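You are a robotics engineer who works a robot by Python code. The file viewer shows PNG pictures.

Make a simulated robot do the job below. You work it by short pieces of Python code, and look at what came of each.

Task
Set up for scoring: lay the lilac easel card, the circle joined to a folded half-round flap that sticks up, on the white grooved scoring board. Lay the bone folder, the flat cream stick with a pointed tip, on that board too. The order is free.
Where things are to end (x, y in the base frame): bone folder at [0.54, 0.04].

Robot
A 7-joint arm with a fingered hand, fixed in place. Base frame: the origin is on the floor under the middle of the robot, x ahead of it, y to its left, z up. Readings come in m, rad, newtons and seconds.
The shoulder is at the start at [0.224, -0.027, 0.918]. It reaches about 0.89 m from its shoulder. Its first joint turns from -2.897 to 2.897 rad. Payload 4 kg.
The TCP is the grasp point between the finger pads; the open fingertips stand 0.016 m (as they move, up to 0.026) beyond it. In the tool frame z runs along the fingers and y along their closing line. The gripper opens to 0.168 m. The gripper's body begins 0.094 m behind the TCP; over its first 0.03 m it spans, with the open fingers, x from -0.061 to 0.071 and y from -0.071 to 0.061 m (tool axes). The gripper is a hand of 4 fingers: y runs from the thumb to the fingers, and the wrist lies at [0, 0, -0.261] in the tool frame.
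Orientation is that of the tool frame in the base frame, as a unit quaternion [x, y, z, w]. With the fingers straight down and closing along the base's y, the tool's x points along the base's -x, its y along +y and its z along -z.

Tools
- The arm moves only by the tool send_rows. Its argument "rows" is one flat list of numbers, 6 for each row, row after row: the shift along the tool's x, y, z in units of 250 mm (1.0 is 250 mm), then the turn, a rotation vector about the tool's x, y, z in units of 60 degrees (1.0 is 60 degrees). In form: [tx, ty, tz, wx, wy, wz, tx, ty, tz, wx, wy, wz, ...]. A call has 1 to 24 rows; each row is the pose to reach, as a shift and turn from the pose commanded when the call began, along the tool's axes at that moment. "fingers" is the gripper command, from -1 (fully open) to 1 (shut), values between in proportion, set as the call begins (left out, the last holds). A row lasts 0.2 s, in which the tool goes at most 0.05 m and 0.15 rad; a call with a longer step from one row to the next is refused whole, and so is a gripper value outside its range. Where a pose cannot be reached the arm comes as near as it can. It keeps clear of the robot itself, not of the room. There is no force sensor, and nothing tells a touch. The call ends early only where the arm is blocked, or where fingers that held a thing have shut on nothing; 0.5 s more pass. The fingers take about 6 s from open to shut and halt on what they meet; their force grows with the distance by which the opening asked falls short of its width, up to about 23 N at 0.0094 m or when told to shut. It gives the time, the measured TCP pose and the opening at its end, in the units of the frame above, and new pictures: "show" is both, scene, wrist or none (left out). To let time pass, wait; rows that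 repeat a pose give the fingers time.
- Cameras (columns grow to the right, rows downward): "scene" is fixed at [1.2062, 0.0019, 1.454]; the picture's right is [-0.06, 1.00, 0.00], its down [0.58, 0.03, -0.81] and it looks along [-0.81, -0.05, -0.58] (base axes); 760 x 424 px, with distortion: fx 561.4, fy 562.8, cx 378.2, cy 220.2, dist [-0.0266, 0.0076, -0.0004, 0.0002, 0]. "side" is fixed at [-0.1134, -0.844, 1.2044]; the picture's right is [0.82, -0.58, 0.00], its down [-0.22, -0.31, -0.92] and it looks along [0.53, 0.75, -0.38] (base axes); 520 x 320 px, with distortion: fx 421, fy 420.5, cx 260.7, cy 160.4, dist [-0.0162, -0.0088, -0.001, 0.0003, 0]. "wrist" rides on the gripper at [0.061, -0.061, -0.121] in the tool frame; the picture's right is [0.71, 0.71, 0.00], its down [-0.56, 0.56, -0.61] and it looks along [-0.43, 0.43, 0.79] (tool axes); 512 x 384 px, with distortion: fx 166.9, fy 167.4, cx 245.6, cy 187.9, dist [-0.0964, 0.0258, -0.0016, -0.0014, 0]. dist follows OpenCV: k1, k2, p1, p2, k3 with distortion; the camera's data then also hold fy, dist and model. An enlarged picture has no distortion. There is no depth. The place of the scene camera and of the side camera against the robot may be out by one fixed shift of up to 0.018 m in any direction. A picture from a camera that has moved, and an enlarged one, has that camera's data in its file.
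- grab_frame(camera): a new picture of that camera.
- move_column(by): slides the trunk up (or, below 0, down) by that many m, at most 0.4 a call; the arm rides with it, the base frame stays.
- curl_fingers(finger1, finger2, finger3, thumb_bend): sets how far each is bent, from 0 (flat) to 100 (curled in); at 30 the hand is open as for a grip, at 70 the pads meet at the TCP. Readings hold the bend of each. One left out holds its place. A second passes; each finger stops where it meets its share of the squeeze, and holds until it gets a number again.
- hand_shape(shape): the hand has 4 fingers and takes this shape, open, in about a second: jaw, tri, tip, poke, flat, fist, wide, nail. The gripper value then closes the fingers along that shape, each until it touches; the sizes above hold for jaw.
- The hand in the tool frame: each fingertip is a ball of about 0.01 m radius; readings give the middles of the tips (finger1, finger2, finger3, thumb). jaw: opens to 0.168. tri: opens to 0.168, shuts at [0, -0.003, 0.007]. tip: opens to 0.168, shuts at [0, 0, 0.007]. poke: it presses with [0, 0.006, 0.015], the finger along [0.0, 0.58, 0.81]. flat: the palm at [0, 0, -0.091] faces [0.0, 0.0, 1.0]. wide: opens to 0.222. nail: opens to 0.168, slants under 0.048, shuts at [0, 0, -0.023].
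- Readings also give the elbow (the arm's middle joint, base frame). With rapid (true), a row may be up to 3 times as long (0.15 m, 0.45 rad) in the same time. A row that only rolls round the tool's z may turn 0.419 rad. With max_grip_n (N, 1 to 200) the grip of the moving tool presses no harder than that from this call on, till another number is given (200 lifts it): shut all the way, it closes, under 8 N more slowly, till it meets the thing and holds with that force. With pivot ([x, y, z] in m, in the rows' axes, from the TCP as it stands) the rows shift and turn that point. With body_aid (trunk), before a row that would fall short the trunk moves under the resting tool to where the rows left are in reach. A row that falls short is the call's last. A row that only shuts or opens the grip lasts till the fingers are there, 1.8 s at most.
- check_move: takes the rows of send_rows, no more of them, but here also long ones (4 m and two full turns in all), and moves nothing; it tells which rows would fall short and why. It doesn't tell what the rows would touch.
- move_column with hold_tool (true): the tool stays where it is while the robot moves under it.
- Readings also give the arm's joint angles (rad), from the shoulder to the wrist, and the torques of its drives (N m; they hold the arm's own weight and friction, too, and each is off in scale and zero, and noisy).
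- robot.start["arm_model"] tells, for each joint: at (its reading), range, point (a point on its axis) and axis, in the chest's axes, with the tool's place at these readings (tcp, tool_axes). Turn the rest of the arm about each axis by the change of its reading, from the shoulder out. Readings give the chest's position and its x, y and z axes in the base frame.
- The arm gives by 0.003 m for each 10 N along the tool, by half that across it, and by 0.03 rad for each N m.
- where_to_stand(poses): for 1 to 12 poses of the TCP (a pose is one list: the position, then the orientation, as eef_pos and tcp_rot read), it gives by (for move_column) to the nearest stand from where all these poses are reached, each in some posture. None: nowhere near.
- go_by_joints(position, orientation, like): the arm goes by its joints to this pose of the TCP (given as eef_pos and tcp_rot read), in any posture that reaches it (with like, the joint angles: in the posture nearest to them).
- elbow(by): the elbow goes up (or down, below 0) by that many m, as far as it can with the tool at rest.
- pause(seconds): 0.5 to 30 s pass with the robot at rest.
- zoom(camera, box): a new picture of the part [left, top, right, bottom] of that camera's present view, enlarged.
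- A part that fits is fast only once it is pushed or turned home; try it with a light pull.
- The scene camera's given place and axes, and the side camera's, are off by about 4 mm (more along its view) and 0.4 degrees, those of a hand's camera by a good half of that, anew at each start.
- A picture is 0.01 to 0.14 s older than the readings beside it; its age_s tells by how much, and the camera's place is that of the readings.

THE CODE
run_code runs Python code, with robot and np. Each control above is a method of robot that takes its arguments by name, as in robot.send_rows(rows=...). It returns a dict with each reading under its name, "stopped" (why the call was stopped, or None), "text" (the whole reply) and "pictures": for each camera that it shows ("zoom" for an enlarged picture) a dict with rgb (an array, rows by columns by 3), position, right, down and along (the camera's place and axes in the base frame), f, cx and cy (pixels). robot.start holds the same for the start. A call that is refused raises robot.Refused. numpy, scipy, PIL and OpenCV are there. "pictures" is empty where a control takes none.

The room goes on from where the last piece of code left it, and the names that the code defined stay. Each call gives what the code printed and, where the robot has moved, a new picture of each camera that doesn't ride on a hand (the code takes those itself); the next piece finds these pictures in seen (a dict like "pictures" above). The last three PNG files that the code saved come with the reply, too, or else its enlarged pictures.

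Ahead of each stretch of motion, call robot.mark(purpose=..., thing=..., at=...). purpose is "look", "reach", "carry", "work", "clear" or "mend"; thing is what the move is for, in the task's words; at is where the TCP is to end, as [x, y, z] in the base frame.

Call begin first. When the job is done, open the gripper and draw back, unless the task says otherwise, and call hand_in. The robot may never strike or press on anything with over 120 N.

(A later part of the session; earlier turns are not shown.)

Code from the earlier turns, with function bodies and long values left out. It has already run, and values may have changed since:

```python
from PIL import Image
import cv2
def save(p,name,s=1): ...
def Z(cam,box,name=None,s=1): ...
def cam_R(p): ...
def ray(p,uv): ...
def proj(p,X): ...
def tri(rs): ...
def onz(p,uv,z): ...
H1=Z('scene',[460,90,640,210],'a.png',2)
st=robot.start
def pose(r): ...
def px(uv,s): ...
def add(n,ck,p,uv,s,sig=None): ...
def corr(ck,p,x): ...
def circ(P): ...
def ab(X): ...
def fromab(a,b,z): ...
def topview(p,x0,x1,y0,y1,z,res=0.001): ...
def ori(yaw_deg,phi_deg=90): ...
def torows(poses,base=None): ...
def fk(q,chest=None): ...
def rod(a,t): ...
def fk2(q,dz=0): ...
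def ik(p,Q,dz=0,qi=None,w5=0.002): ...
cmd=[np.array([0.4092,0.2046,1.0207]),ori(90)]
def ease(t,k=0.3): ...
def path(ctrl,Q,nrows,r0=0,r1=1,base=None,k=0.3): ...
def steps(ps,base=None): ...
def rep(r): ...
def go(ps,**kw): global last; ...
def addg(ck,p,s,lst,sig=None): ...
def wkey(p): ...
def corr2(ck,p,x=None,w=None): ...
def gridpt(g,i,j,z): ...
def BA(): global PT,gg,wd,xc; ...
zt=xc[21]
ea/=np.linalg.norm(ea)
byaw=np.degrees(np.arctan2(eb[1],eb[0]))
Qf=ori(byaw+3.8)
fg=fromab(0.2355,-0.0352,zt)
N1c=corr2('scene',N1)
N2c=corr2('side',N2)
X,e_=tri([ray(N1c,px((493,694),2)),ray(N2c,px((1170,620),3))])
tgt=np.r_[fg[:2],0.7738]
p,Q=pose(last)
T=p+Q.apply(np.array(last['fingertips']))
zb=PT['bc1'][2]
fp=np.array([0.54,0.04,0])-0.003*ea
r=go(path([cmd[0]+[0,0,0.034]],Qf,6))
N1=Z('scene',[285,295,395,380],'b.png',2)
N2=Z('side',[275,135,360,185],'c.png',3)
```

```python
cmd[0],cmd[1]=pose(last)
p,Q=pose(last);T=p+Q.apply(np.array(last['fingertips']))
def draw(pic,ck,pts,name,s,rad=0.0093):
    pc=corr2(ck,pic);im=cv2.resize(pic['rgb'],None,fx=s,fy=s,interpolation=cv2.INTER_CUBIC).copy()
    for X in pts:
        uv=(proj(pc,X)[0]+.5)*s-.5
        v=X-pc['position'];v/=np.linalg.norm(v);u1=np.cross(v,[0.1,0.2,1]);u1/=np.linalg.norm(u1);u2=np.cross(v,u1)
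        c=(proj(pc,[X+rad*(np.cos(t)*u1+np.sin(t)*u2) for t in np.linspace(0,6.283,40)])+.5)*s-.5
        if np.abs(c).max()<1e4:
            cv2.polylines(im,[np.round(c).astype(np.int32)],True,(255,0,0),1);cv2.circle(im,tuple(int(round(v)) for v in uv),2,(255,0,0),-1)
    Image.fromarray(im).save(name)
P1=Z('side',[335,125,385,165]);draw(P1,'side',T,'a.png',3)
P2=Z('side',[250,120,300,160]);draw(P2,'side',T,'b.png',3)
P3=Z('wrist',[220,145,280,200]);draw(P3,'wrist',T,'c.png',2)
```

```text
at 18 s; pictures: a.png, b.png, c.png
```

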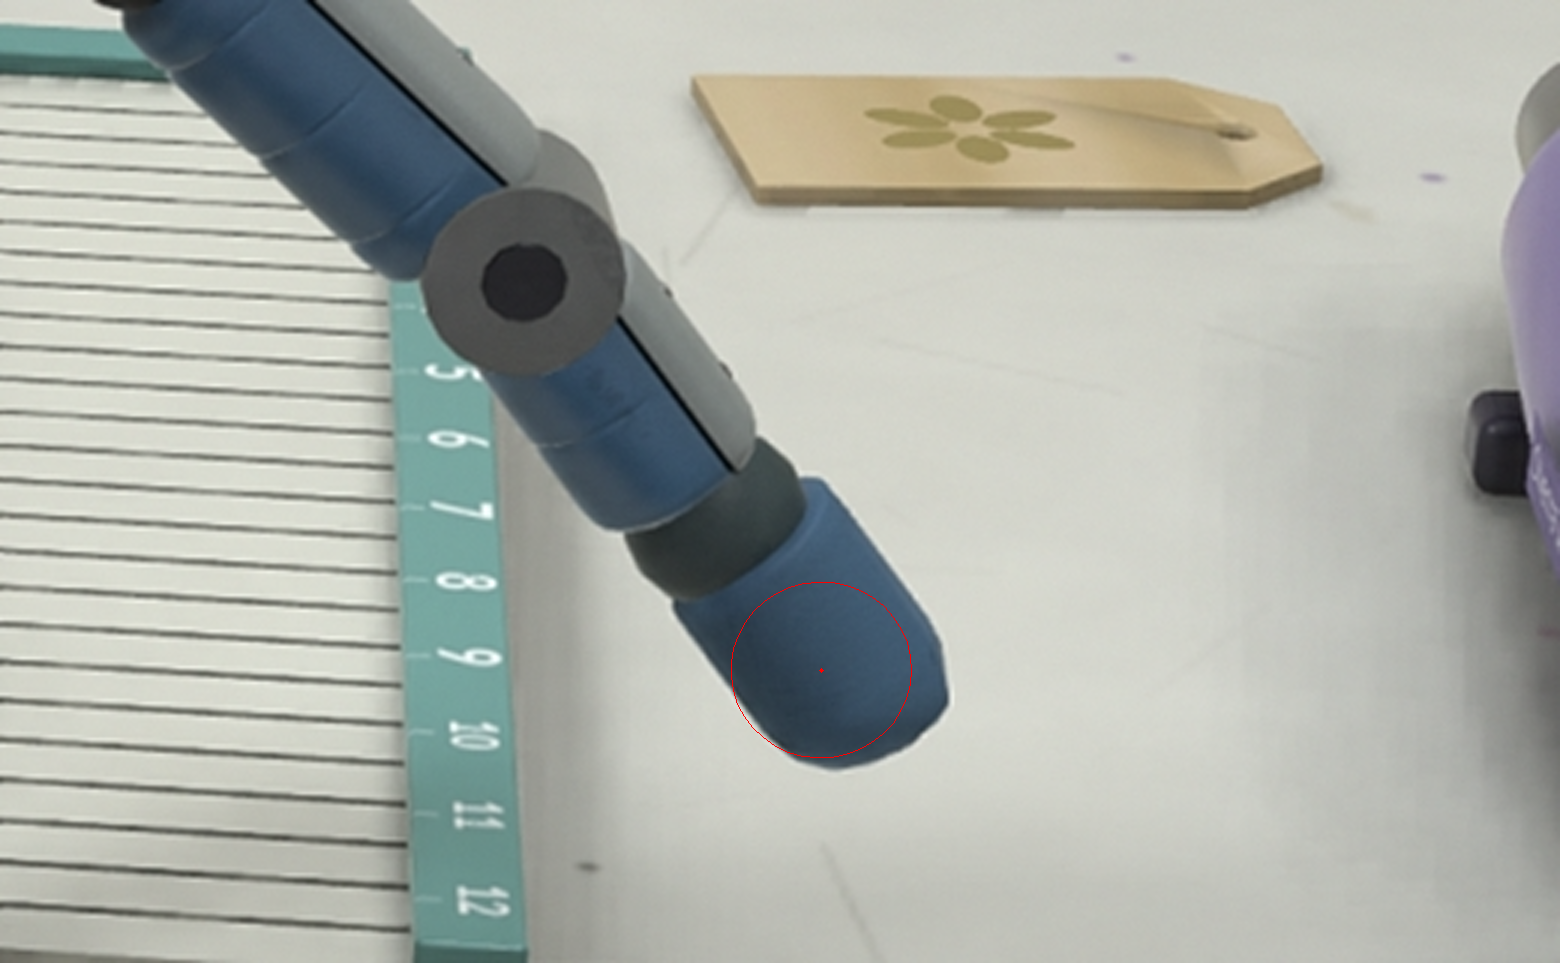

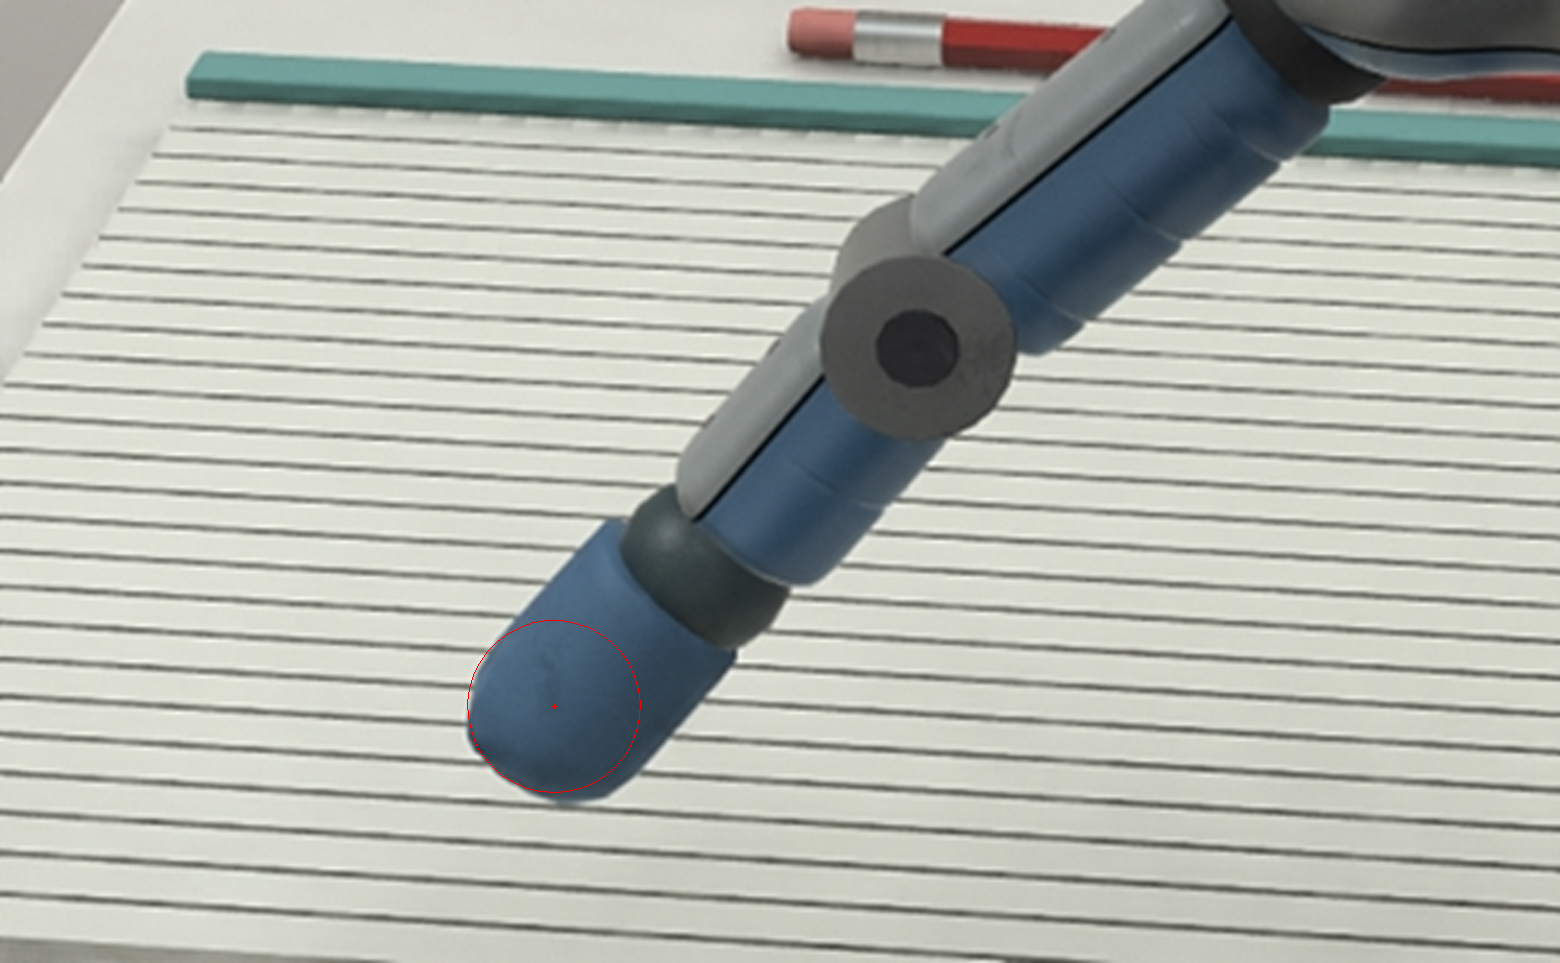

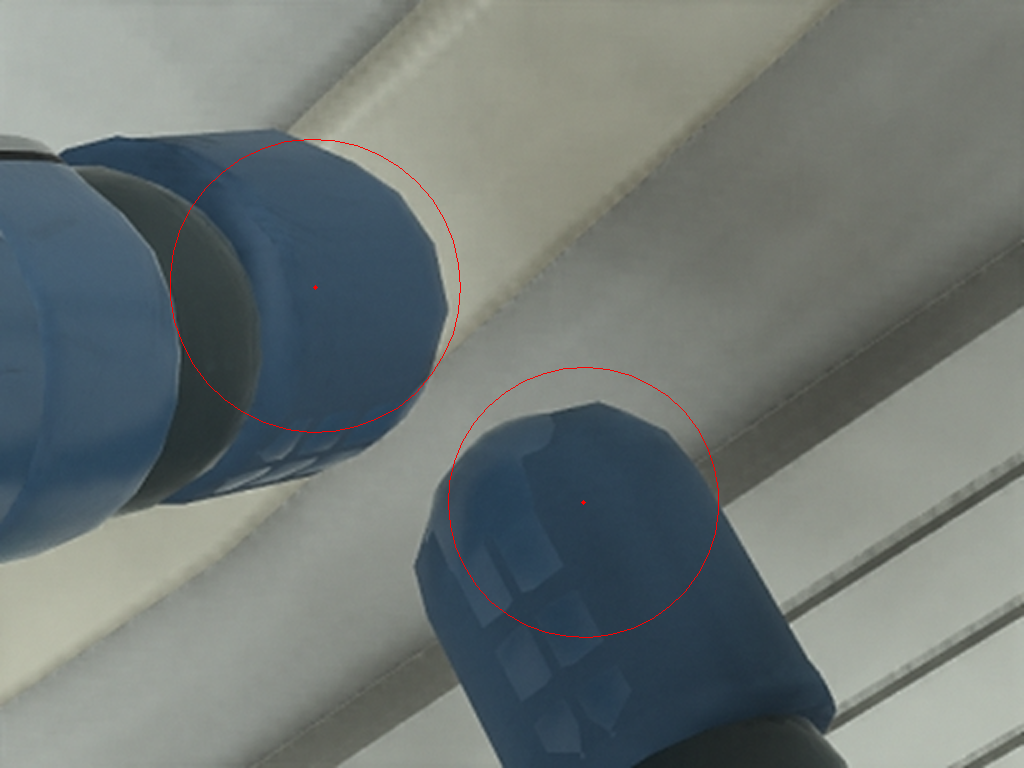

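```python
robot.mark(purpose='mend',thing='bone folder',at=[float(v) for v in cmd[0]])
r=robot.curl_fingers(finger1=0,finger2=47,finger3=0,thumb_bend=78);rep(r);last=r
p,Q=pose(last);T=p+Q.apply(np.array(last['fingertips']))
P1=Z('scene',[290,270,410,360]);draw(P1,'scene',T,'a.png',2)
P2=Z('side',[275,115,360,185]);draw(P2,'side',T,'b.png',3)
P3=Z('wrist',[130,120,330,260]);draw(P3,'wrist',T,'c.png',3)
```

```text
stopped None t 18.8 pos [ 0.5712 -0.1071  0.8038] err [ 0.0002  0.     -0.0001] rot err [-0.0012  0.0026  0.    ] gap 0.1117 bend [2.0, 65.0, 2.0, 78.0]
tips [[0.1265, -0.0002, -0.0148], [0.0002, 0.0194, 0.0078], [-0.126, -0.0007, -0.0148], [0.0, 0.0027, -0.001]]
q [0.663, -0.649, 0.421, 1.854, 0.0, 0.869, -0.864] tau [0.05, 0.56, -18.34, -4.77, -0.01, 0.0, -0.04] chest [-0.0001, 0.0007, 0.9992]
at 19 s; pictures: scene, side, a.png, b.png, c.png
```

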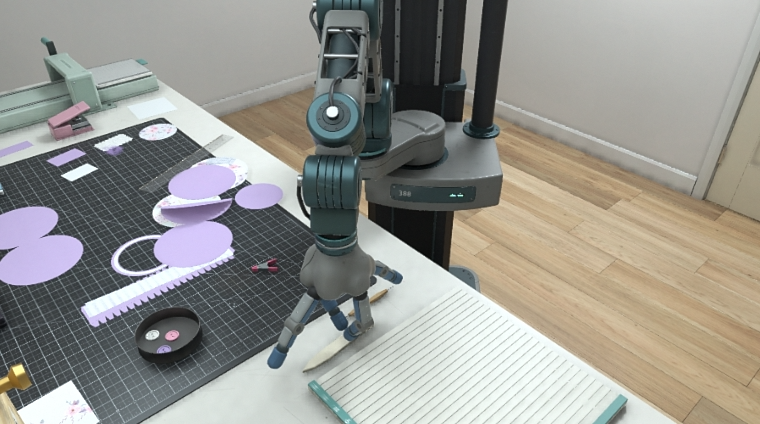

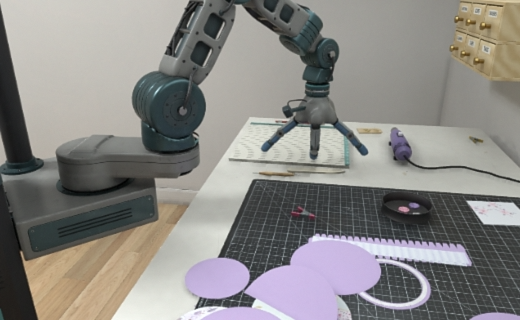

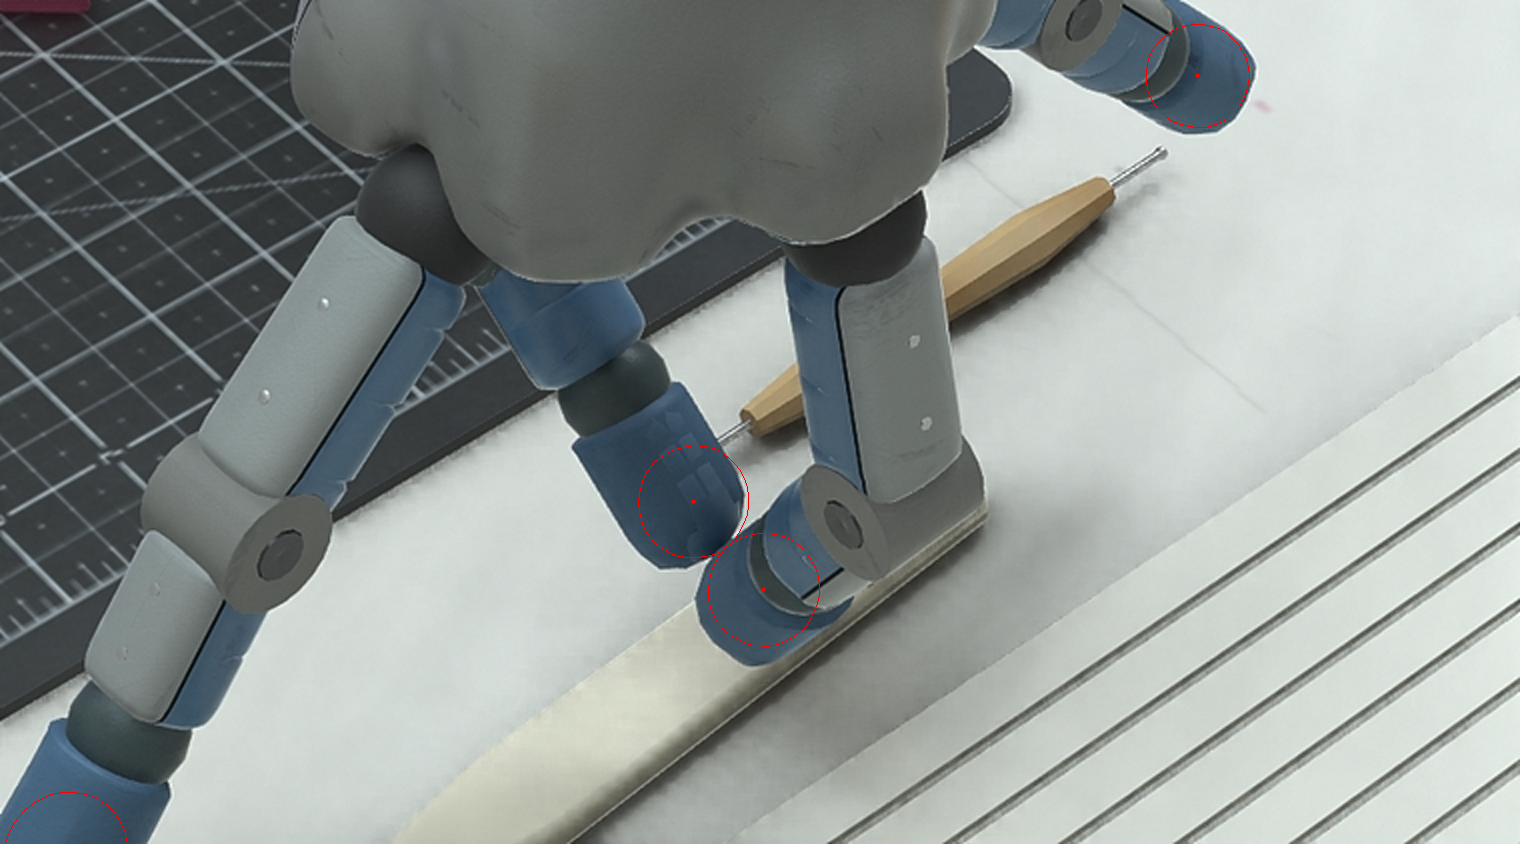

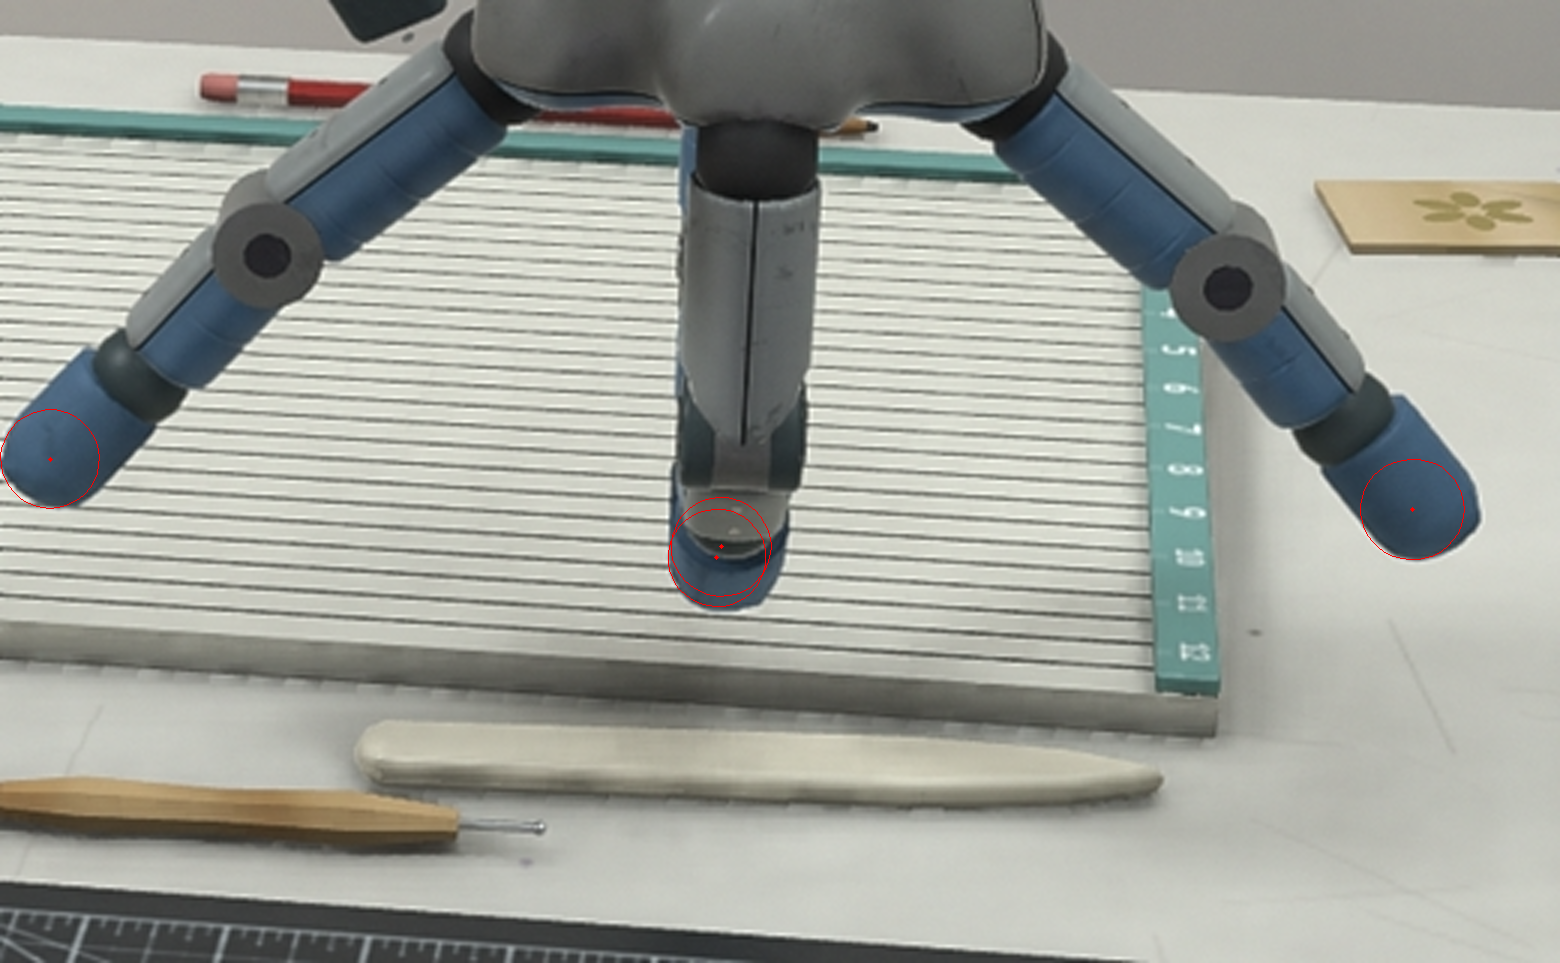

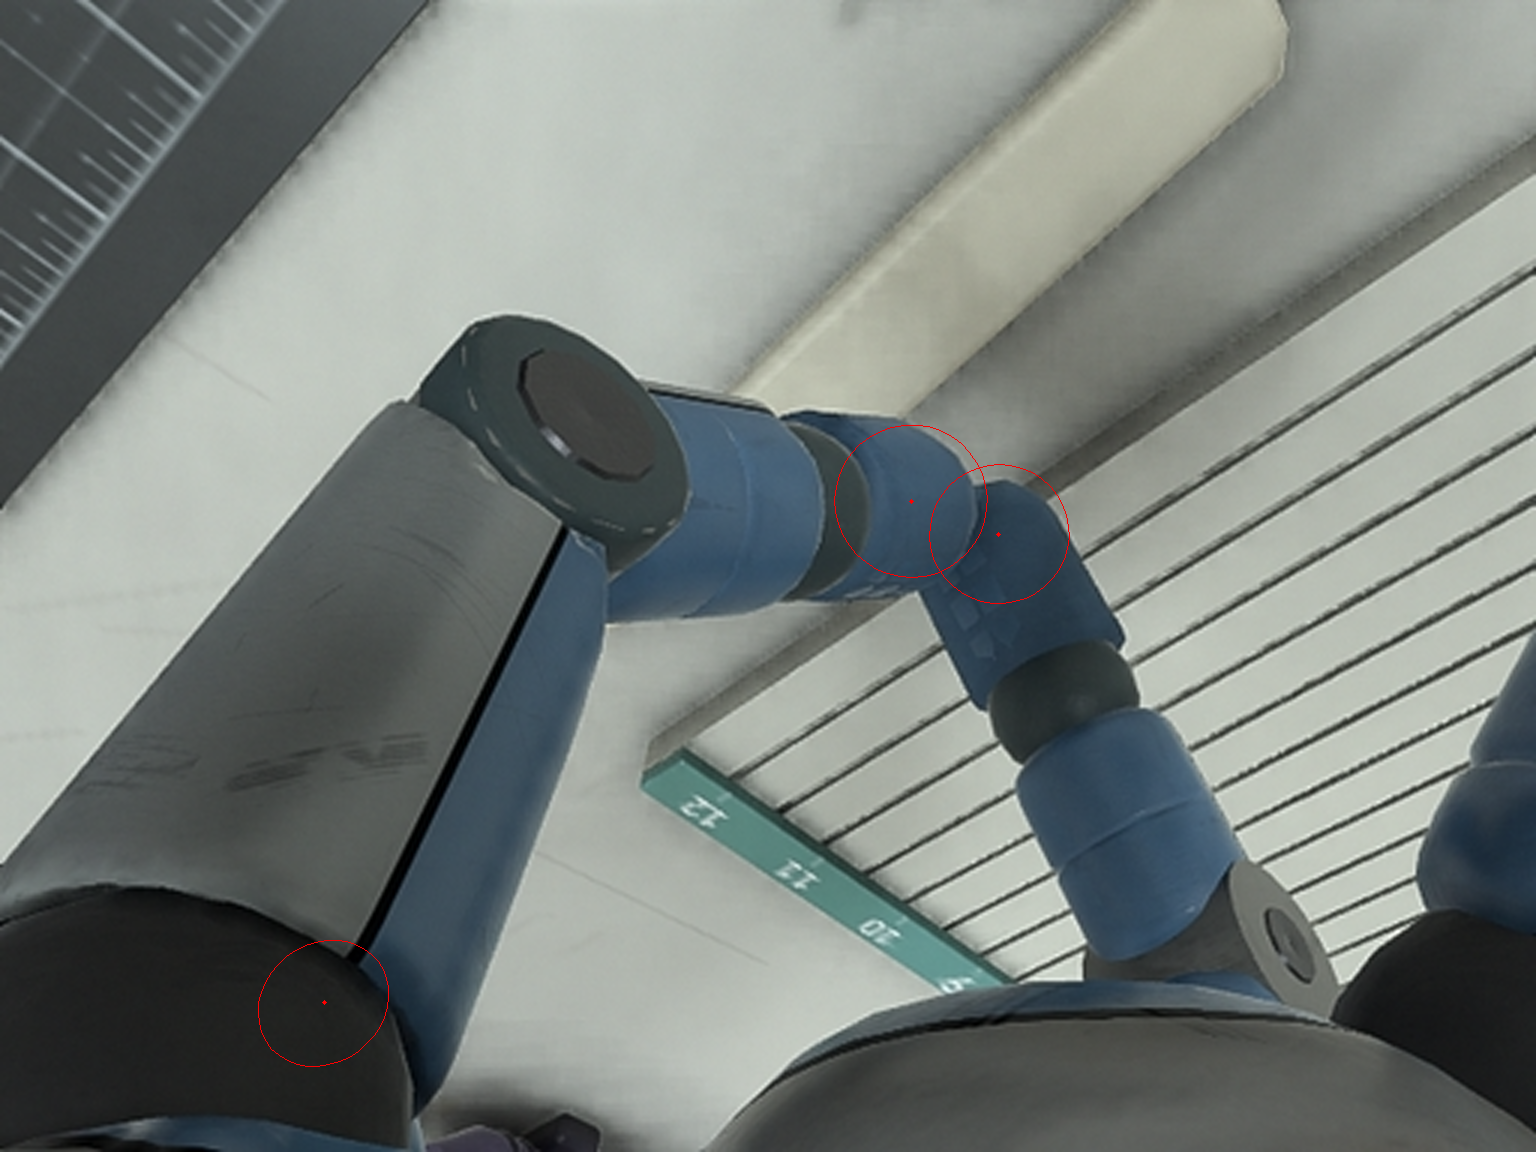

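```python
def onplane(ck,pic,uv,s,rd,axis,off):
    p,Q=pose(rd);o,d=ray(corr2(ck,pic),px(uv,s));o=Q.inv().apply(o-p);d=Q.inv().apply(d);return o+d*(off-o[axis])/d[axis]
print('f1 knuckle tri',Q.inv().apply(tri([ray(corr2('side',P2),px((267,256),3)),ray(corr2('scene',P1),px((1084,20),2))])[0]-p))
for off in(-0.0105,):
    print('f1 kn',onplane('side',P2,(267,256),3,last,1,off),'f3 kn',onplane('side',P2,(1228,288),3,last,1,off),onplane('scene',P1,(281,554),2,last,1,-off),onplane('scene',P1,(1084,20),2,last,1,-off))
    print('f1 dist',onplane('side',P2,(140,375),3,last,1,0),'f3',onplane('side',P2,(1345,418),3,last,1,0))
    print('f2 kn',onplane('scene',P1,(844,523),2,last,0,off),onplane('wrist',P3,(1290,945),3,last,0,-off))
    print('th kn',onplane('wrist',P3,(585,412),3,last,0,-off+0.001))
    print('open f2 kn',onplane('scene',H1,(1146,301),2,st,0,off),'th',onplane('scene',H1,(418,283),2,st,0,off),'base',onplane('scene',H1,(588,72),2,st,0,0))
print(robot.grab_frame(camera='wrist')['text'])
```

```text
f1 knuckle tri [ 0.0878  0.0072 -0.0548]
f1 kn [ 0.0856 -0.0105 -0.0598] f3 kn [-0.0882 -0.0105 -0.0597] [-0.0882  0.0105 -0.0603] [ 0.0858  0.0105 -0.0595]
f1 dist [ 0.1095  0.     -0.032 ] f3 [-0.1125  0.     -0.0318]
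f2 kn [-0.0105  0.0516 -0.0395] [ 0.0105  0.0481 -0.0467]
th kn [ 0.0115 -0.0431 -0.0469]
open f2 kn [-0.0105  0.0763 -0.0504] th [-0.0105 -0.0766 -0.05  ] base [ 0.     -0.0457 -0.0944]
taken
at 19 s; pictures: none, as the robot has not moved
```

```python
r=robot.curl_fingers(finger2=51);rep(r);last=r
if r['bend'][1]<58:
    r=robot.curl_fingers(thumb_bend=83);rep(r);last=r
p,Q=pose(last);T=p+Q.apply(np.array(last['fingertips']))
P1=Z('scene',[290,290,410,380]);draw(P1,'scene',T,'a.png',2)
P3=Z('wrist',[175,95,335,235]);draw(P3,'wrist',T,'c.png',3)
```

```text
stopped None t 20.1 pos [ 0.5712 -0.1071  0.8038] err [ 0.0002  0.     -0.0001] rot err [-0.0012  0.0026  0.    ] gap 0.1115 bend [2.0, 62.0, 2.0, 78.0]
tips [[0.1265, -0.0002, -0.0148], [-0.0007, 0.027, 0.0077], [-0.126, -0.0007, -0.0148], [0.0, 0.0027, -0.001]]
q [0.663, -0.649, 0.421, 1.854, 0.0, 0.869, -0.864] tau [0.08, 0.51, -18.32, -4.78, -0.01, 0.0, -0.05] chest [-0.0001, 0.0007, 0.9992]
at 20 s; pictures: scene, side, a.png, c.png
```

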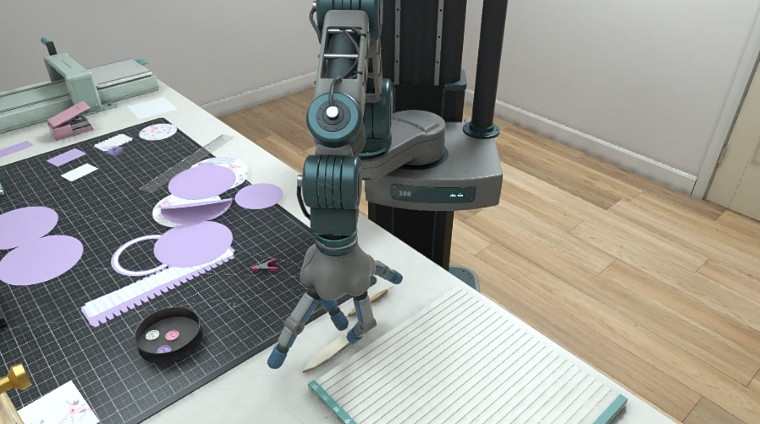

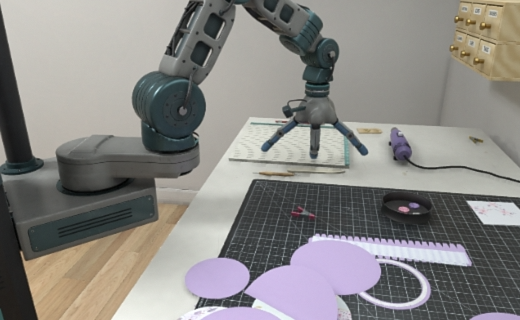

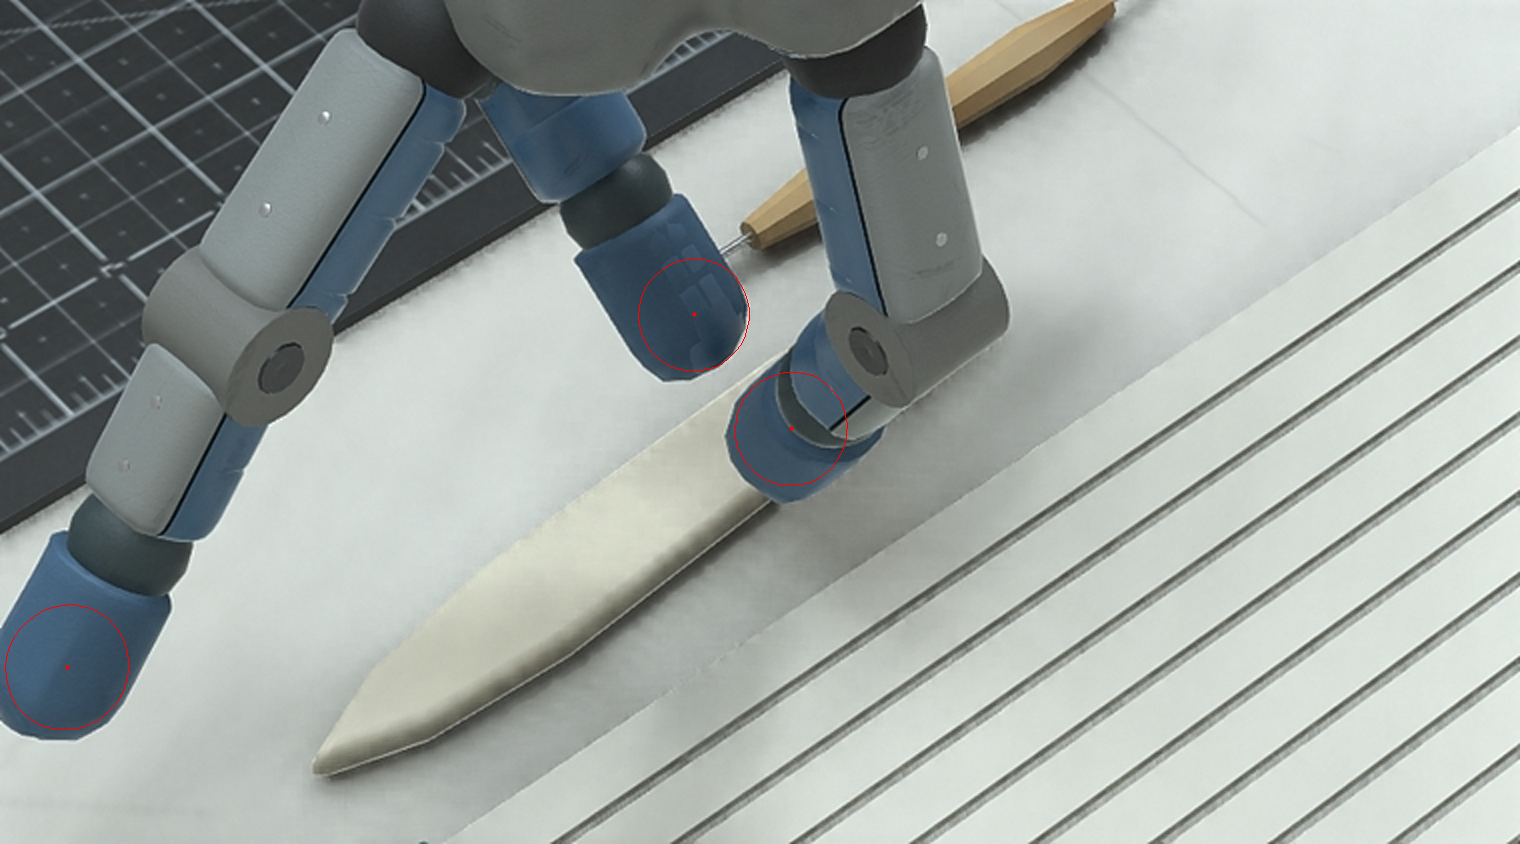

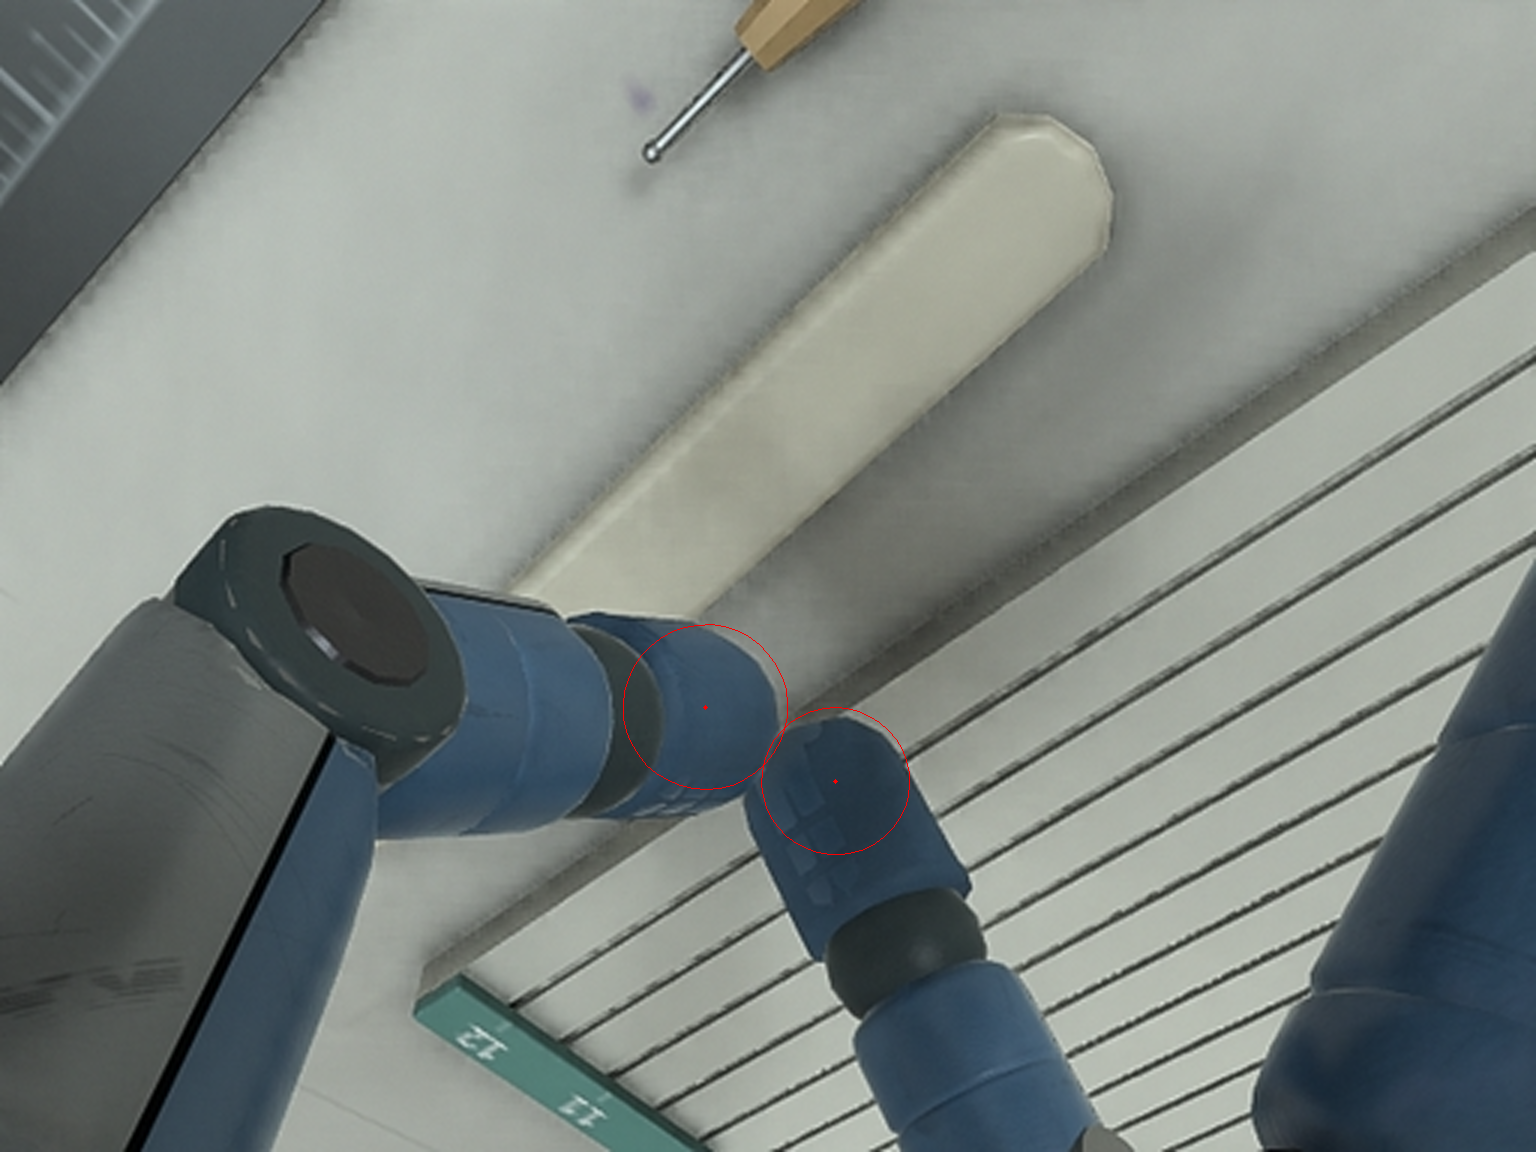

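```python
P3c=corr2('wrist',P3);P1c=corr2('scene',P1)
E=[ab(onz(P3c,px(uv,3),zt+z)) for uv,z in [((510,583),.0015),((995,117),.0015),((700,617),.0052),((1108,252),.0052),((1090,150),.005)]];print(np.array(E))
print(np.array([ab(onz(P1c,px(uv,2),zt+z)) for uv,z in [((492,554),.0052),((770,359),.0052),((570,657),.0015),((770,505),.0015),((313,767),.003)]]))
tau=22.
Qg=ori(byaw+2.0,90+tau)
mid_t=np.array([0,0.0288,-0.0008])
gm=fromab(0.2365,-0.0358,zt+0.0098)
hover=gm+[0,0,0.02]-Qg.apply(mid_t)
robot.mark(purpose='mend',thing='bone folder',at=[float(v) for v in gm-Qg.apply(mid_t)])
ps=path([hover],Qg,10);print(steps(ps),hover,cmd[0])
print(robot.check_move(rows=torows(ps))['text'])
r=go(ps,max_grip_n=9)
```

```text
[[ 0.2617 -0.0444  0.7594]
 [ 0.1749 -0.0506  0.7594]
 [ 0.2433 -0.0237  0.7631]
 [ 0.1729 -0.0301  0.7631]
 [ 0.1686 -0.0415  0.7629]]
[[ 0.2708 -0.0456  0.7631]
 [ 0.2067 -0.0492  0.7631]
 [ 0.2727 -0.0216  0.7594]
 [ 0.2263 -0.0254  0.7594]
 [ 0.3191 -0.0301  0.7609]]
(np.float64(0.005400529689468704), 0.05137334574000253) [ 0.5552 -0.1274  0.7762] [ 0.571  -0.1071  0.8039]
every row is in reach
fingertips at the last pose, as now bent (base frame): [[0.46, -0.046, 0.791], [0.575, -0.107, 0.78], [0.644, -0.218, 0.791], [0.558, -0.126, 0.779]]
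stopped None t 22.6 pos [ 0.5566 -0.128   0.7769] err [ 0.0014 -0.0006  0.0007] rot err [ 0.0046 -0.0019  0.0007] gap 0.1115 bend [2.0, 51.0, 2.0, 78.0]
tips [[0.1265, -0.0002, -0.0148], [-0.0004, 0.049, 0.0073], [-0.126, -0.0007, -0.0148], [0.0, 0.0027, -0.001]]
q [0.908, -0.62, 0.412, 2.1, -0.379, 0.422, -0.916] tau [0.63, 0.78, -17.07, -4.2, -0.83, -0.27, -0.03] chest [-0.0001, 0.0007, 0.9992]
at 23 s; pictures: scene, side
```

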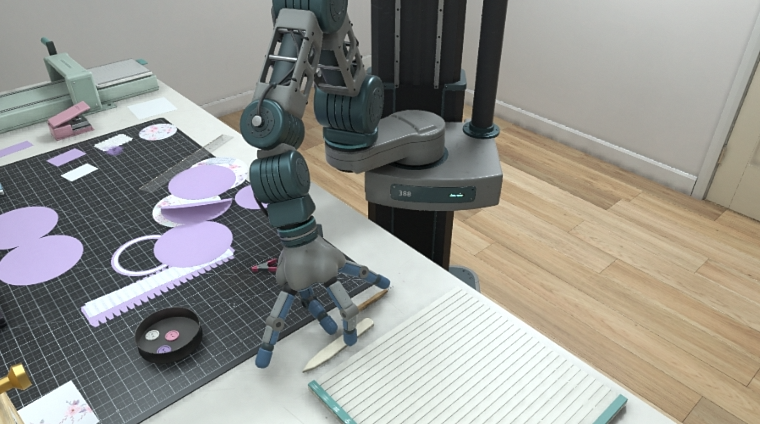

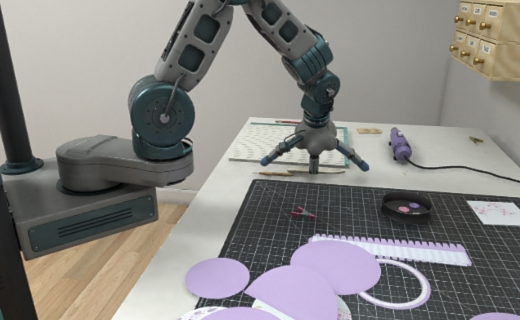

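```python
r=robot.curl_fingers(thumb_bend=83);rep(r);last=r
def look3():
    global p,Q,T,P1,P2,P3
    p,Q=pose(last);T=p+Q.apply(np.array(last['fingertips']));print(np.array([ab(t) for t in T])-[0,0,zt])
    P1=Z('scene',[290,275,410,378]);draw(P1,'scene',T,'a.png',2)
    P2=Z('side',[255,135,375,190]);draw(P2,'side',T,'b.png',3)
    P3=Z('wrist',[210,140,350,250]);draw(P3,'wrist',T,'c.png',3)
look3();print(ab(PT['ball1']),ab(PT['ball2']))
```

```text
stopped None t 23.4 pos [ 0.5567 -0.1282  0.777 ] err [ 0.0015 -0.0008  0.0008] rot err [ 0.0046 -0.0019  0.0007] gap 0.1114 bend [2.0, 51.0, 2.0, 84.0]
tips [[0.1265, -0.0002, -0.0148], [-0.0004, 0.049, 0.0073], [-0.126, -0.0007, -0.0148], [0.0001, 0.0103, -0.0071]]
q [0.908, -0.62, 0.412, 2.1, -0.379, 0.422, -0.916] tau [0.06, 0.54, -17.03, -4.25, -0.72, -0.24, -0.01] chest [-0.0001, 0.0007, 0.9992]
[[ 0.1129 -0.072   0.033 ]
 [ 0.2378 -0.0136  0.0309]
 [ 0.3652 -0.0635  0.0323]
 [ 0.2387 -0.0549  0.0296]]
[ 0.0849 -0.0793  0.7632] [ 0.205  -0.0751  0.7628]
at 23 s; pictures: scene, side, a.png, b.png, c.png
```

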